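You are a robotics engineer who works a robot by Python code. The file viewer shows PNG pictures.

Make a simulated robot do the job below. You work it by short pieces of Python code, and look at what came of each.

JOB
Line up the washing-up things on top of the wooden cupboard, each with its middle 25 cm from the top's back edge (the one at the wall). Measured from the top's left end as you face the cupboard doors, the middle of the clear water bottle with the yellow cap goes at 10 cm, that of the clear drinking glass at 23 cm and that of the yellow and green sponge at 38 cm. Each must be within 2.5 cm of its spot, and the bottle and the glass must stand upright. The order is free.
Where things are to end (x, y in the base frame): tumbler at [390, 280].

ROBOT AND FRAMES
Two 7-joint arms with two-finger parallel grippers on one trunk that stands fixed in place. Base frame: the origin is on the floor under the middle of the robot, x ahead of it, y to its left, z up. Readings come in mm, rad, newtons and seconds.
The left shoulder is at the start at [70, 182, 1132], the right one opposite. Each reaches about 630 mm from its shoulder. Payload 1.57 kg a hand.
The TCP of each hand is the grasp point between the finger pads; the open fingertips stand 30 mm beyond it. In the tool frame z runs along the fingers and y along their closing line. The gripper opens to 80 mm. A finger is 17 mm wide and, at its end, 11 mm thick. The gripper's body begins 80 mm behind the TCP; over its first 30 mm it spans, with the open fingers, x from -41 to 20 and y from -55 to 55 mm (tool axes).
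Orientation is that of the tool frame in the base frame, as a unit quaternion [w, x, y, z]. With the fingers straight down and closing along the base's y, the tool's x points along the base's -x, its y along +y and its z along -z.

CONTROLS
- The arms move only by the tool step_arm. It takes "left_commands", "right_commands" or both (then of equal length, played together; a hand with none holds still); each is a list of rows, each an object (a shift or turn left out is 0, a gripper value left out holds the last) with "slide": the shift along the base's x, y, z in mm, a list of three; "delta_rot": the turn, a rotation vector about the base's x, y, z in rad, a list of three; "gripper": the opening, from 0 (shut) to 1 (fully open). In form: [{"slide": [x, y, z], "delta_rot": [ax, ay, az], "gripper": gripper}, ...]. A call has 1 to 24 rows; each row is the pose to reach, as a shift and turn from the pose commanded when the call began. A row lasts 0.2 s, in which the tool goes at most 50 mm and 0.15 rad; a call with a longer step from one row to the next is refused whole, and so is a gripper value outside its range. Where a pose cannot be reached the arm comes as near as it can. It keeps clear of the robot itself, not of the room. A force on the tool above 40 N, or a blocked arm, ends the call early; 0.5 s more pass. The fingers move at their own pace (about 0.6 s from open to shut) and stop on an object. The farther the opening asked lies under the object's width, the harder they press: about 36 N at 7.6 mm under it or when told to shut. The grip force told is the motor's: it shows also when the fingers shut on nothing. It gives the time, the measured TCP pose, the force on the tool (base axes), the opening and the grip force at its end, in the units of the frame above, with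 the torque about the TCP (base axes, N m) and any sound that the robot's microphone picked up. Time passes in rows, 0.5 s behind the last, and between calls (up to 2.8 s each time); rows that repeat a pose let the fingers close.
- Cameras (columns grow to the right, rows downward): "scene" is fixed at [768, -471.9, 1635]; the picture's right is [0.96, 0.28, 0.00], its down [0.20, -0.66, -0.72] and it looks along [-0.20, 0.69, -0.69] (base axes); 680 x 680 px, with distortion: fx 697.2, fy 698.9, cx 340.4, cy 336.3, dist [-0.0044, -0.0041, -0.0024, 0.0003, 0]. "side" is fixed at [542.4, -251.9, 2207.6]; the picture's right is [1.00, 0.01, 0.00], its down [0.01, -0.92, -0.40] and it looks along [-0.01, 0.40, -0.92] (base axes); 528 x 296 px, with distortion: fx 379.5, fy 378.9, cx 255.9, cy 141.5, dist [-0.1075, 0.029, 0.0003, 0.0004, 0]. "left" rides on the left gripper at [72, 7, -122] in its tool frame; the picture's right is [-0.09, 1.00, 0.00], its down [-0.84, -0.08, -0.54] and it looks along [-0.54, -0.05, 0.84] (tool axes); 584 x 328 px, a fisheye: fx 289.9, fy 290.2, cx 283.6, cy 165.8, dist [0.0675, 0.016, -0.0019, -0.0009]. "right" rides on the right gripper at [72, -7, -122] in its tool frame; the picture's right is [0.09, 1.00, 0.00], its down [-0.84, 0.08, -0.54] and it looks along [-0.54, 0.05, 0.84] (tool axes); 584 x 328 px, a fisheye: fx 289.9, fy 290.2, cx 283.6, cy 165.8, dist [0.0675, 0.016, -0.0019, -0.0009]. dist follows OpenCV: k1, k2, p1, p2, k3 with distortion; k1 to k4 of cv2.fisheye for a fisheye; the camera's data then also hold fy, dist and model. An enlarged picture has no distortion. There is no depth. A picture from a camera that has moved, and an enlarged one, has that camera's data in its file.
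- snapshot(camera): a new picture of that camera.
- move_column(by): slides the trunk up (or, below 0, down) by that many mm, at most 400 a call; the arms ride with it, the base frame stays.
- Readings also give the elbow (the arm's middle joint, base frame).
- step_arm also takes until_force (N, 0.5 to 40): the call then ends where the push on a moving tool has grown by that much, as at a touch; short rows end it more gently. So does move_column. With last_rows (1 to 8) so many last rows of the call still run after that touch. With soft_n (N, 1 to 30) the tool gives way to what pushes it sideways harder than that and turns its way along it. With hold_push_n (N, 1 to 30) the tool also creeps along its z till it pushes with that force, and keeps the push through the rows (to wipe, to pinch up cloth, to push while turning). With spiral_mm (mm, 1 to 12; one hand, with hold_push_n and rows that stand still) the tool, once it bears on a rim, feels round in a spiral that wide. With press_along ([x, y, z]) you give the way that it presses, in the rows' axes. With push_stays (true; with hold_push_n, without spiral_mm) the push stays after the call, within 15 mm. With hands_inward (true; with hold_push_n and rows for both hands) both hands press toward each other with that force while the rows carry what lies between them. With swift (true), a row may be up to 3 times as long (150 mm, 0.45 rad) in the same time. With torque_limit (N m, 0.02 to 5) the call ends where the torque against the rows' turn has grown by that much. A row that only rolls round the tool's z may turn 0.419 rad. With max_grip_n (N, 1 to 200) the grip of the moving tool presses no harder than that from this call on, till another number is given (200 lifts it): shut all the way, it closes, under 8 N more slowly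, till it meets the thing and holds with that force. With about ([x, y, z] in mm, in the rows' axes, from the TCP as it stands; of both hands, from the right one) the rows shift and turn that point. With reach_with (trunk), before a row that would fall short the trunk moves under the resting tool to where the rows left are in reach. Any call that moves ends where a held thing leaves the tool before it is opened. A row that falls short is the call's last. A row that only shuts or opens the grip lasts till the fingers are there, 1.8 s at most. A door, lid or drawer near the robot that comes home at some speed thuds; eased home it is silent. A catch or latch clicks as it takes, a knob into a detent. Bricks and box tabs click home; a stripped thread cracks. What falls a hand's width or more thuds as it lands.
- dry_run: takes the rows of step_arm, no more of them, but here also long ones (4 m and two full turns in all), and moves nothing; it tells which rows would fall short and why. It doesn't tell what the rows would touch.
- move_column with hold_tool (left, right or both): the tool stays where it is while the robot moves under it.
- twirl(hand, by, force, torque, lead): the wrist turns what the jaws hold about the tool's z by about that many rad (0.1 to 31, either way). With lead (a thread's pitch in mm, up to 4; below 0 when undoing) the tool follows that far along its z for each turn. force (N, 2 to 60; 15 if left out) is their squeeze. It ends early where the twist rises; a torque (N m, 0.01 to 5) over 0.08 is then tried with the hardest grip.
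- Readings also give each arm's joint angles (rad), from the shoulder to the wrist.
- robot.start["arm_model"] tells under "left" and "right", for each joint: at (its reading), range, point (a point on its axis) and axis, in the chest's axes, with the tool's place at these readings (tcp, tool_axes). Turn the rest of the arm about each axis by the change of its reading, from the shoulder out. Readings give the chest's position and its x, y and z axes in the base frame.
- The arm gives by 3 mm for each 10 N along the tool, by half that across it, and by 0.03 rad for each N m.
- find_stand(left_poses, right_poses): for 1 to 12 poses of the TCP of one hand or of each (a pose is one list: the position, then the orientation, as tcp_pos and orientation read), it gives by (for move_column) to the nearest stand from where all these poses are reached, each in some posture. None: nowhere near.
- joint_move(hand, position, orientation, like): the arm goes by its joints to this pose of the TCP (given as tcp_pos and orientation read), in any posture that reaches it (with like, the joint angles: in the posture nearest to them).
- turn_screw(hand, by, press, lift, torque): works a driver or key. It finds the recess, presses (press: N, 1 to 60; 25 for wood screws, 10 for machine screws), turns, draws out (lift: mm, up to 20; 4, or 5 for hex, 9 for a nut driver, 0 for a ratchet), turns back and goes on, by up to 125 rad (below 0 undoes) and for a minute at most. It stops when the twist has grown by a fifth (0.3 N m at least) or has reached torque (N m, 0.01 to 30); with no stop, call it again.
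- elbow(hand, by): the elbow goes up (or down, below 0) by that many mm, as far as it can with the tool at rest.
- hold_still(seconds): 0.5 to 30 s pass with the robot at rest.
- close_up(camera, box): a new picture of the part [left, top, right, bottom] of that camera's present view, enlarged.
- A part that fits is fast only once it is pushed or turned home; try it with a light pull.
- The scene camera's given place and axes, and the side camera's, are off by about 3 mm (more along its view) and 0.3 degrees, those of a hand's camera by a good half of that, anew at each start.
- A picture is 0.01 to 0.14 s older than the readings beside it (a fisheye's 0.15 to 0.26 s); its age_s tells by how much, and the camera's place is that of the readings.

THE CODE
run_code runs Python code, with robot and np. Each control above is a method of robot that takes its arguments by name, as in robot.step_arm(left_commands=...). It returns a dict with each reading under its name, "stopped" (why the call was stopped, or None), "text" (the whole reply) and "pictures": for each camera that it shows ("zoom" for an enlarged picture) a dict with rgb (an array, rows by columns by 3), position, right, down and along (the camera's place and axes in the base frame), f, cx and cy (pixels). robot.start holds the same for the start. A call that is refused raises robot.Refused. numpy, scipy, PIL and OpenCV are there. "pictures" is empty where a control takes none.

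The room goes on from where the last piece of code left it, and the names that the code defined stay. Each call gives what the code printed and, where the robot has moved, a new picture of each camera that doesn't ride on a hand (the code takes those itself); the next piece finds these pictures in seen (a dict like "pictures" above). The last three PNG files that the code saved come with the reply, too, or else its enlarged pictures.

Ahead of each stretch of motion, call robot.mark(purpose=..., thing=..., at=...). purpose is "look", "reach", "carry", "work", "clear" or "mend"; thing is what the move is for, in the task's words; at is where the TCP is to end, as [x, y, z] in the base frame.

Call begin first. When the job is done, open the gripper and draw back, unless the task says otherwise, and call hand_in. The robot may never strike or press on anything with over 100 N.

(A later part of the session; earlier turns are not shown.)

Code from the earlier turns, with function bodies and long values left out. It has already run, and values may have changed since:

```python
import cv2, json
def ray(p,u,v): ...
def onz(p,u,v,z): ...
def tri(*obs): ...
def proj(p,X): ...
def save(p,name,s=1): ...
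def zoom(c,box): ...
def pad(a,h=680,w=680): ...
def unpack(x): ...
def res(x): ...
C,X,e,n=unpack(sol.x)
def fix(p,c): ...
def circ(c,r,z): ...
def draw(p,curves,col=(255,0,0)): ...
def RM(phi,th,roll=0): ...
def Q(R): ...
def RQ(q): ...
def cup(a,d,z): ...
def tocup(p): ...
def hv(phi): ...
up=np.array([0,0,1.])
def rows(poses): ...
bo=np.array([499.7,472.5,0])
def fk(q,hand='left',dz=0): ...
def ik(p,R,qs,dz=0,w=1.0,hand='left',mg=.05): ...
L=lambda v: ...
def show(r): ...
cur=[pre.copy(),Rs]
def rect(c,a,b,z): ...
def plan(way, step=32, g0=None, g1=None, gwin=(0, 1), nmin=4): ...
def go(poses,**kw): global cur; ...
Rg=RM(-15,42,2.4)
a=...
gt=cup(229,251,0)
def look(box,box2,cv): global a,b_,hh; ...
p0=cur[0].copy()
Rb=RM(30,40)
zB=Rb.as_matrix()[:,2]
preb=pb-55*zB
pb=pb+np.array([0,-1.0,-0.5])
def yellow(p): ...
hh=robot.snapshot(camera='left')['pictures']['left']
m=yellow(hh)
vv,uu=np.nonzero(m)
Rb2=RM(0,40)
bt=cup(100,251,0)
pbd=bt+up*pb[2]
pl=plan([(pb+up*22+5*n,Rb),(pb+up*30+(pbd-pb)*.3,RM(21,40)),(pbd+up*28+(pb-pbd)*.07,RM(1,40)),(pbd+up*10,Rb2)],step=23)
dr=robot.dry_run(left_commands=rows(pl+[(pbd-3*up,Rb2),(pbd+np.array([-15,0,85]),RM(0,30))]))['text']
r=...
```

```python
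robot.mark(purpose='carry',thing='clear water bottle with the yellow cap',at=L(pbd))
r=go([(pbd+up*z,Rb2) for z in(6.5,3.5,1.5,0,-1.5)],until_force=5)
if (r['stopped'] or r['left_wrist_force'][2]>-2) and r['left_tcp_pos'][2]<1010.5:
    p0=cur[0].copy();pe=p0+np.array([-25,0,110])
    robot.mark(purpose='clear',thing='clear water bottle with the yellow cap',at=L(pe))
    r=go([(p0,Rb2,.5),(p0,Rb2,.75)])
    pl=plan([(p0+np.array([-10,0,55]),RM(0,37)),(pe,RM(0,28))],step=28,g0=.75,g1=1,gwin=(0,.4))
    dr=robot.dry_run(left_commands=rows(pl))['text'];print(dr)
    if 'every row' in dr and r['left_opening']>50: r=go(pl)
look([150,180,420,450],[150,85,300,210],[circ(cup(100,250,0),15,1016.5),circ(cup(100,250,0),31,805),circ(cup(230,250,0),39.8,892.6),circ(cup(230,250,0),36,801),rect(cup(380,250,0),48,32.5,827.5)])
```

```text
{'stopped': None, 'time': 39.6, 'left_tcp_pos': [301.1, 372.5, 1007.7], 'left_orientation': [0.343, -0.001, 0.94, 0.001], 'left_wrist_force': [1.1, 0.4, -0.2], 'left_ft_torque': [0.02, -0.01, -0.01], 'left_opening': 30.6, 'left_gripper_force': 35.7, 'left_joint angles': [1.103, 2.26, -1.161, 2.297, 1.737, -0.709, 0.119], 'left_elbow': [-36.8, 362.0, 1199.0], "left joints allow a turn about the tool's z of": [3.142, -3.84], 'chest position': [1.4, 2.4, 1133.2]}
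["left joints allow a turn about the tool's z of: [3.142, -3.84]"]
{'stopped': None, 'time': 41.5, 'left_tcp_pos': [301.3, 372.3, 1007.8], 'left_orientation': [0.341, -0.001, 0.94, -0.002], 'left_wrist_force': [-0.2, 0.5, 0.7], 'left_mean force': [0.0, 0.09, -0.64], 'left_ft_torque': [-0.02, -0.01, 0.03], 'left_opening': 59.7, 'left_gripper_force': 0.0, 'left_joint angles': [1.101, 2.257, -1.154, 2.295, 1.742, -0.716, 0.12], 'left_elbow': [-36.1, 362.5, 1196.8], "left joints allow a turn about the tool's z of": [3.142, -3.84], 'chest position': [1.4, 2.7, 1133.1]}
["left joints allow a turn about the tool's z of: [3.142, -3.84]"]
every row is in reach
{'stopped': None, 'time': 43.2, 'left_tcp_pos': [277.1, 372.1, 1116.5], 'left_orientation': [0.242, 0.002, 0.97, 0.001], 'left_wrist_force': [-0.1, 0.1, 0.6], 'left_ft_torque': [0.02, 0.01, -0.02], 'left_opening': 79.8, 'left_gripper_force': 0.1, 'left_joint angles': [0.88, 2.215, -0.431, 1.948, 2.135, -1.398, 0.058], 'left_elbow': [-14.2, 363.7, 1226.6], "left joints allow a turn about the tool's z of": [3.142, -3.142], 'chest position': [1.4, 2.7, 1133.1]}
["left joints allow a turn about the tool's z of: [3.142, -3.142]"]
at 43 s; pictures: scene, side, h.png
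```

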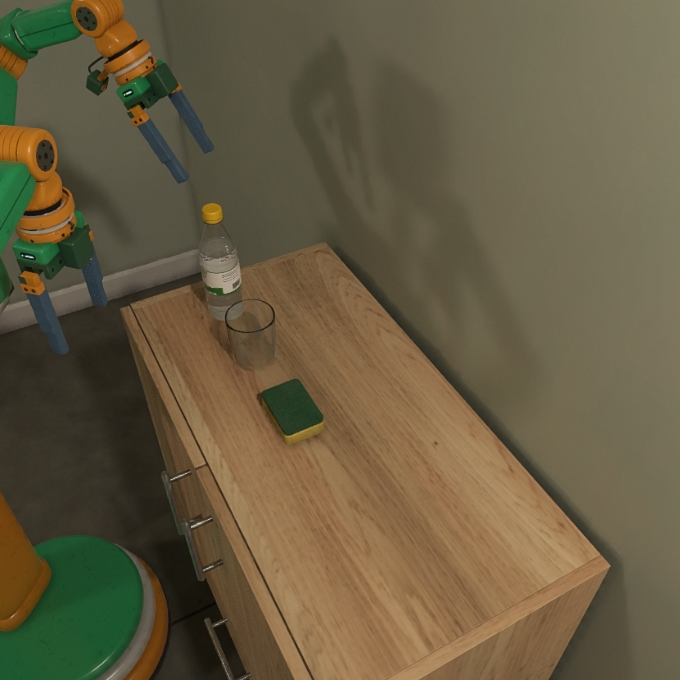

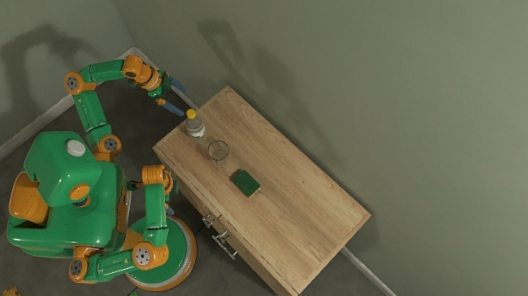

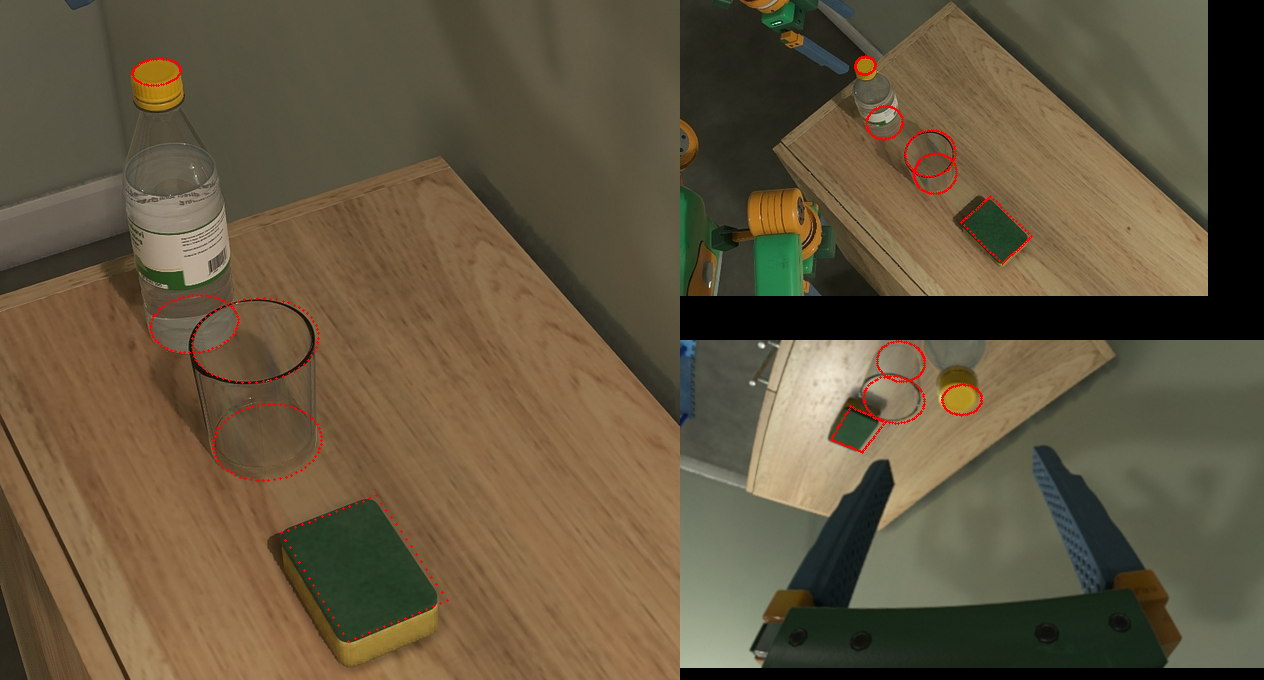

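```python
af=fix(a,'scene')
for nm,u,v,z in(('bottle',156,72,1016.5),('glass',252.5,340.5,892.6),('sponge',359,569,827.5)):
    p=onz(af,u,v,z);print(nm,p,'from left end / back edge',tocup(p))
zoom('scene',[150,180,420,450])
```

```text
bottle [ 303.44  372.75 1016.5 ] from left end / back edge [100.33 250.35]
glass [394.34 279.62 892.6 ] from left end / back edge [230.46 251.89]
sponge [500.27 172.09 827.5 ] from left end / back edge [381.4  252.98]
at 43 s; pictures: 112_zoom.png
```

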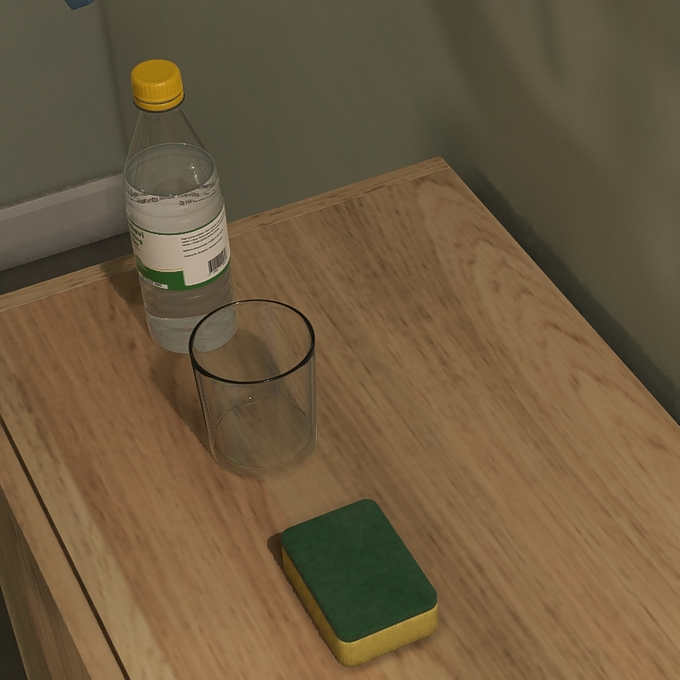

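Request:
hand_in()

```text
Handed in.
```

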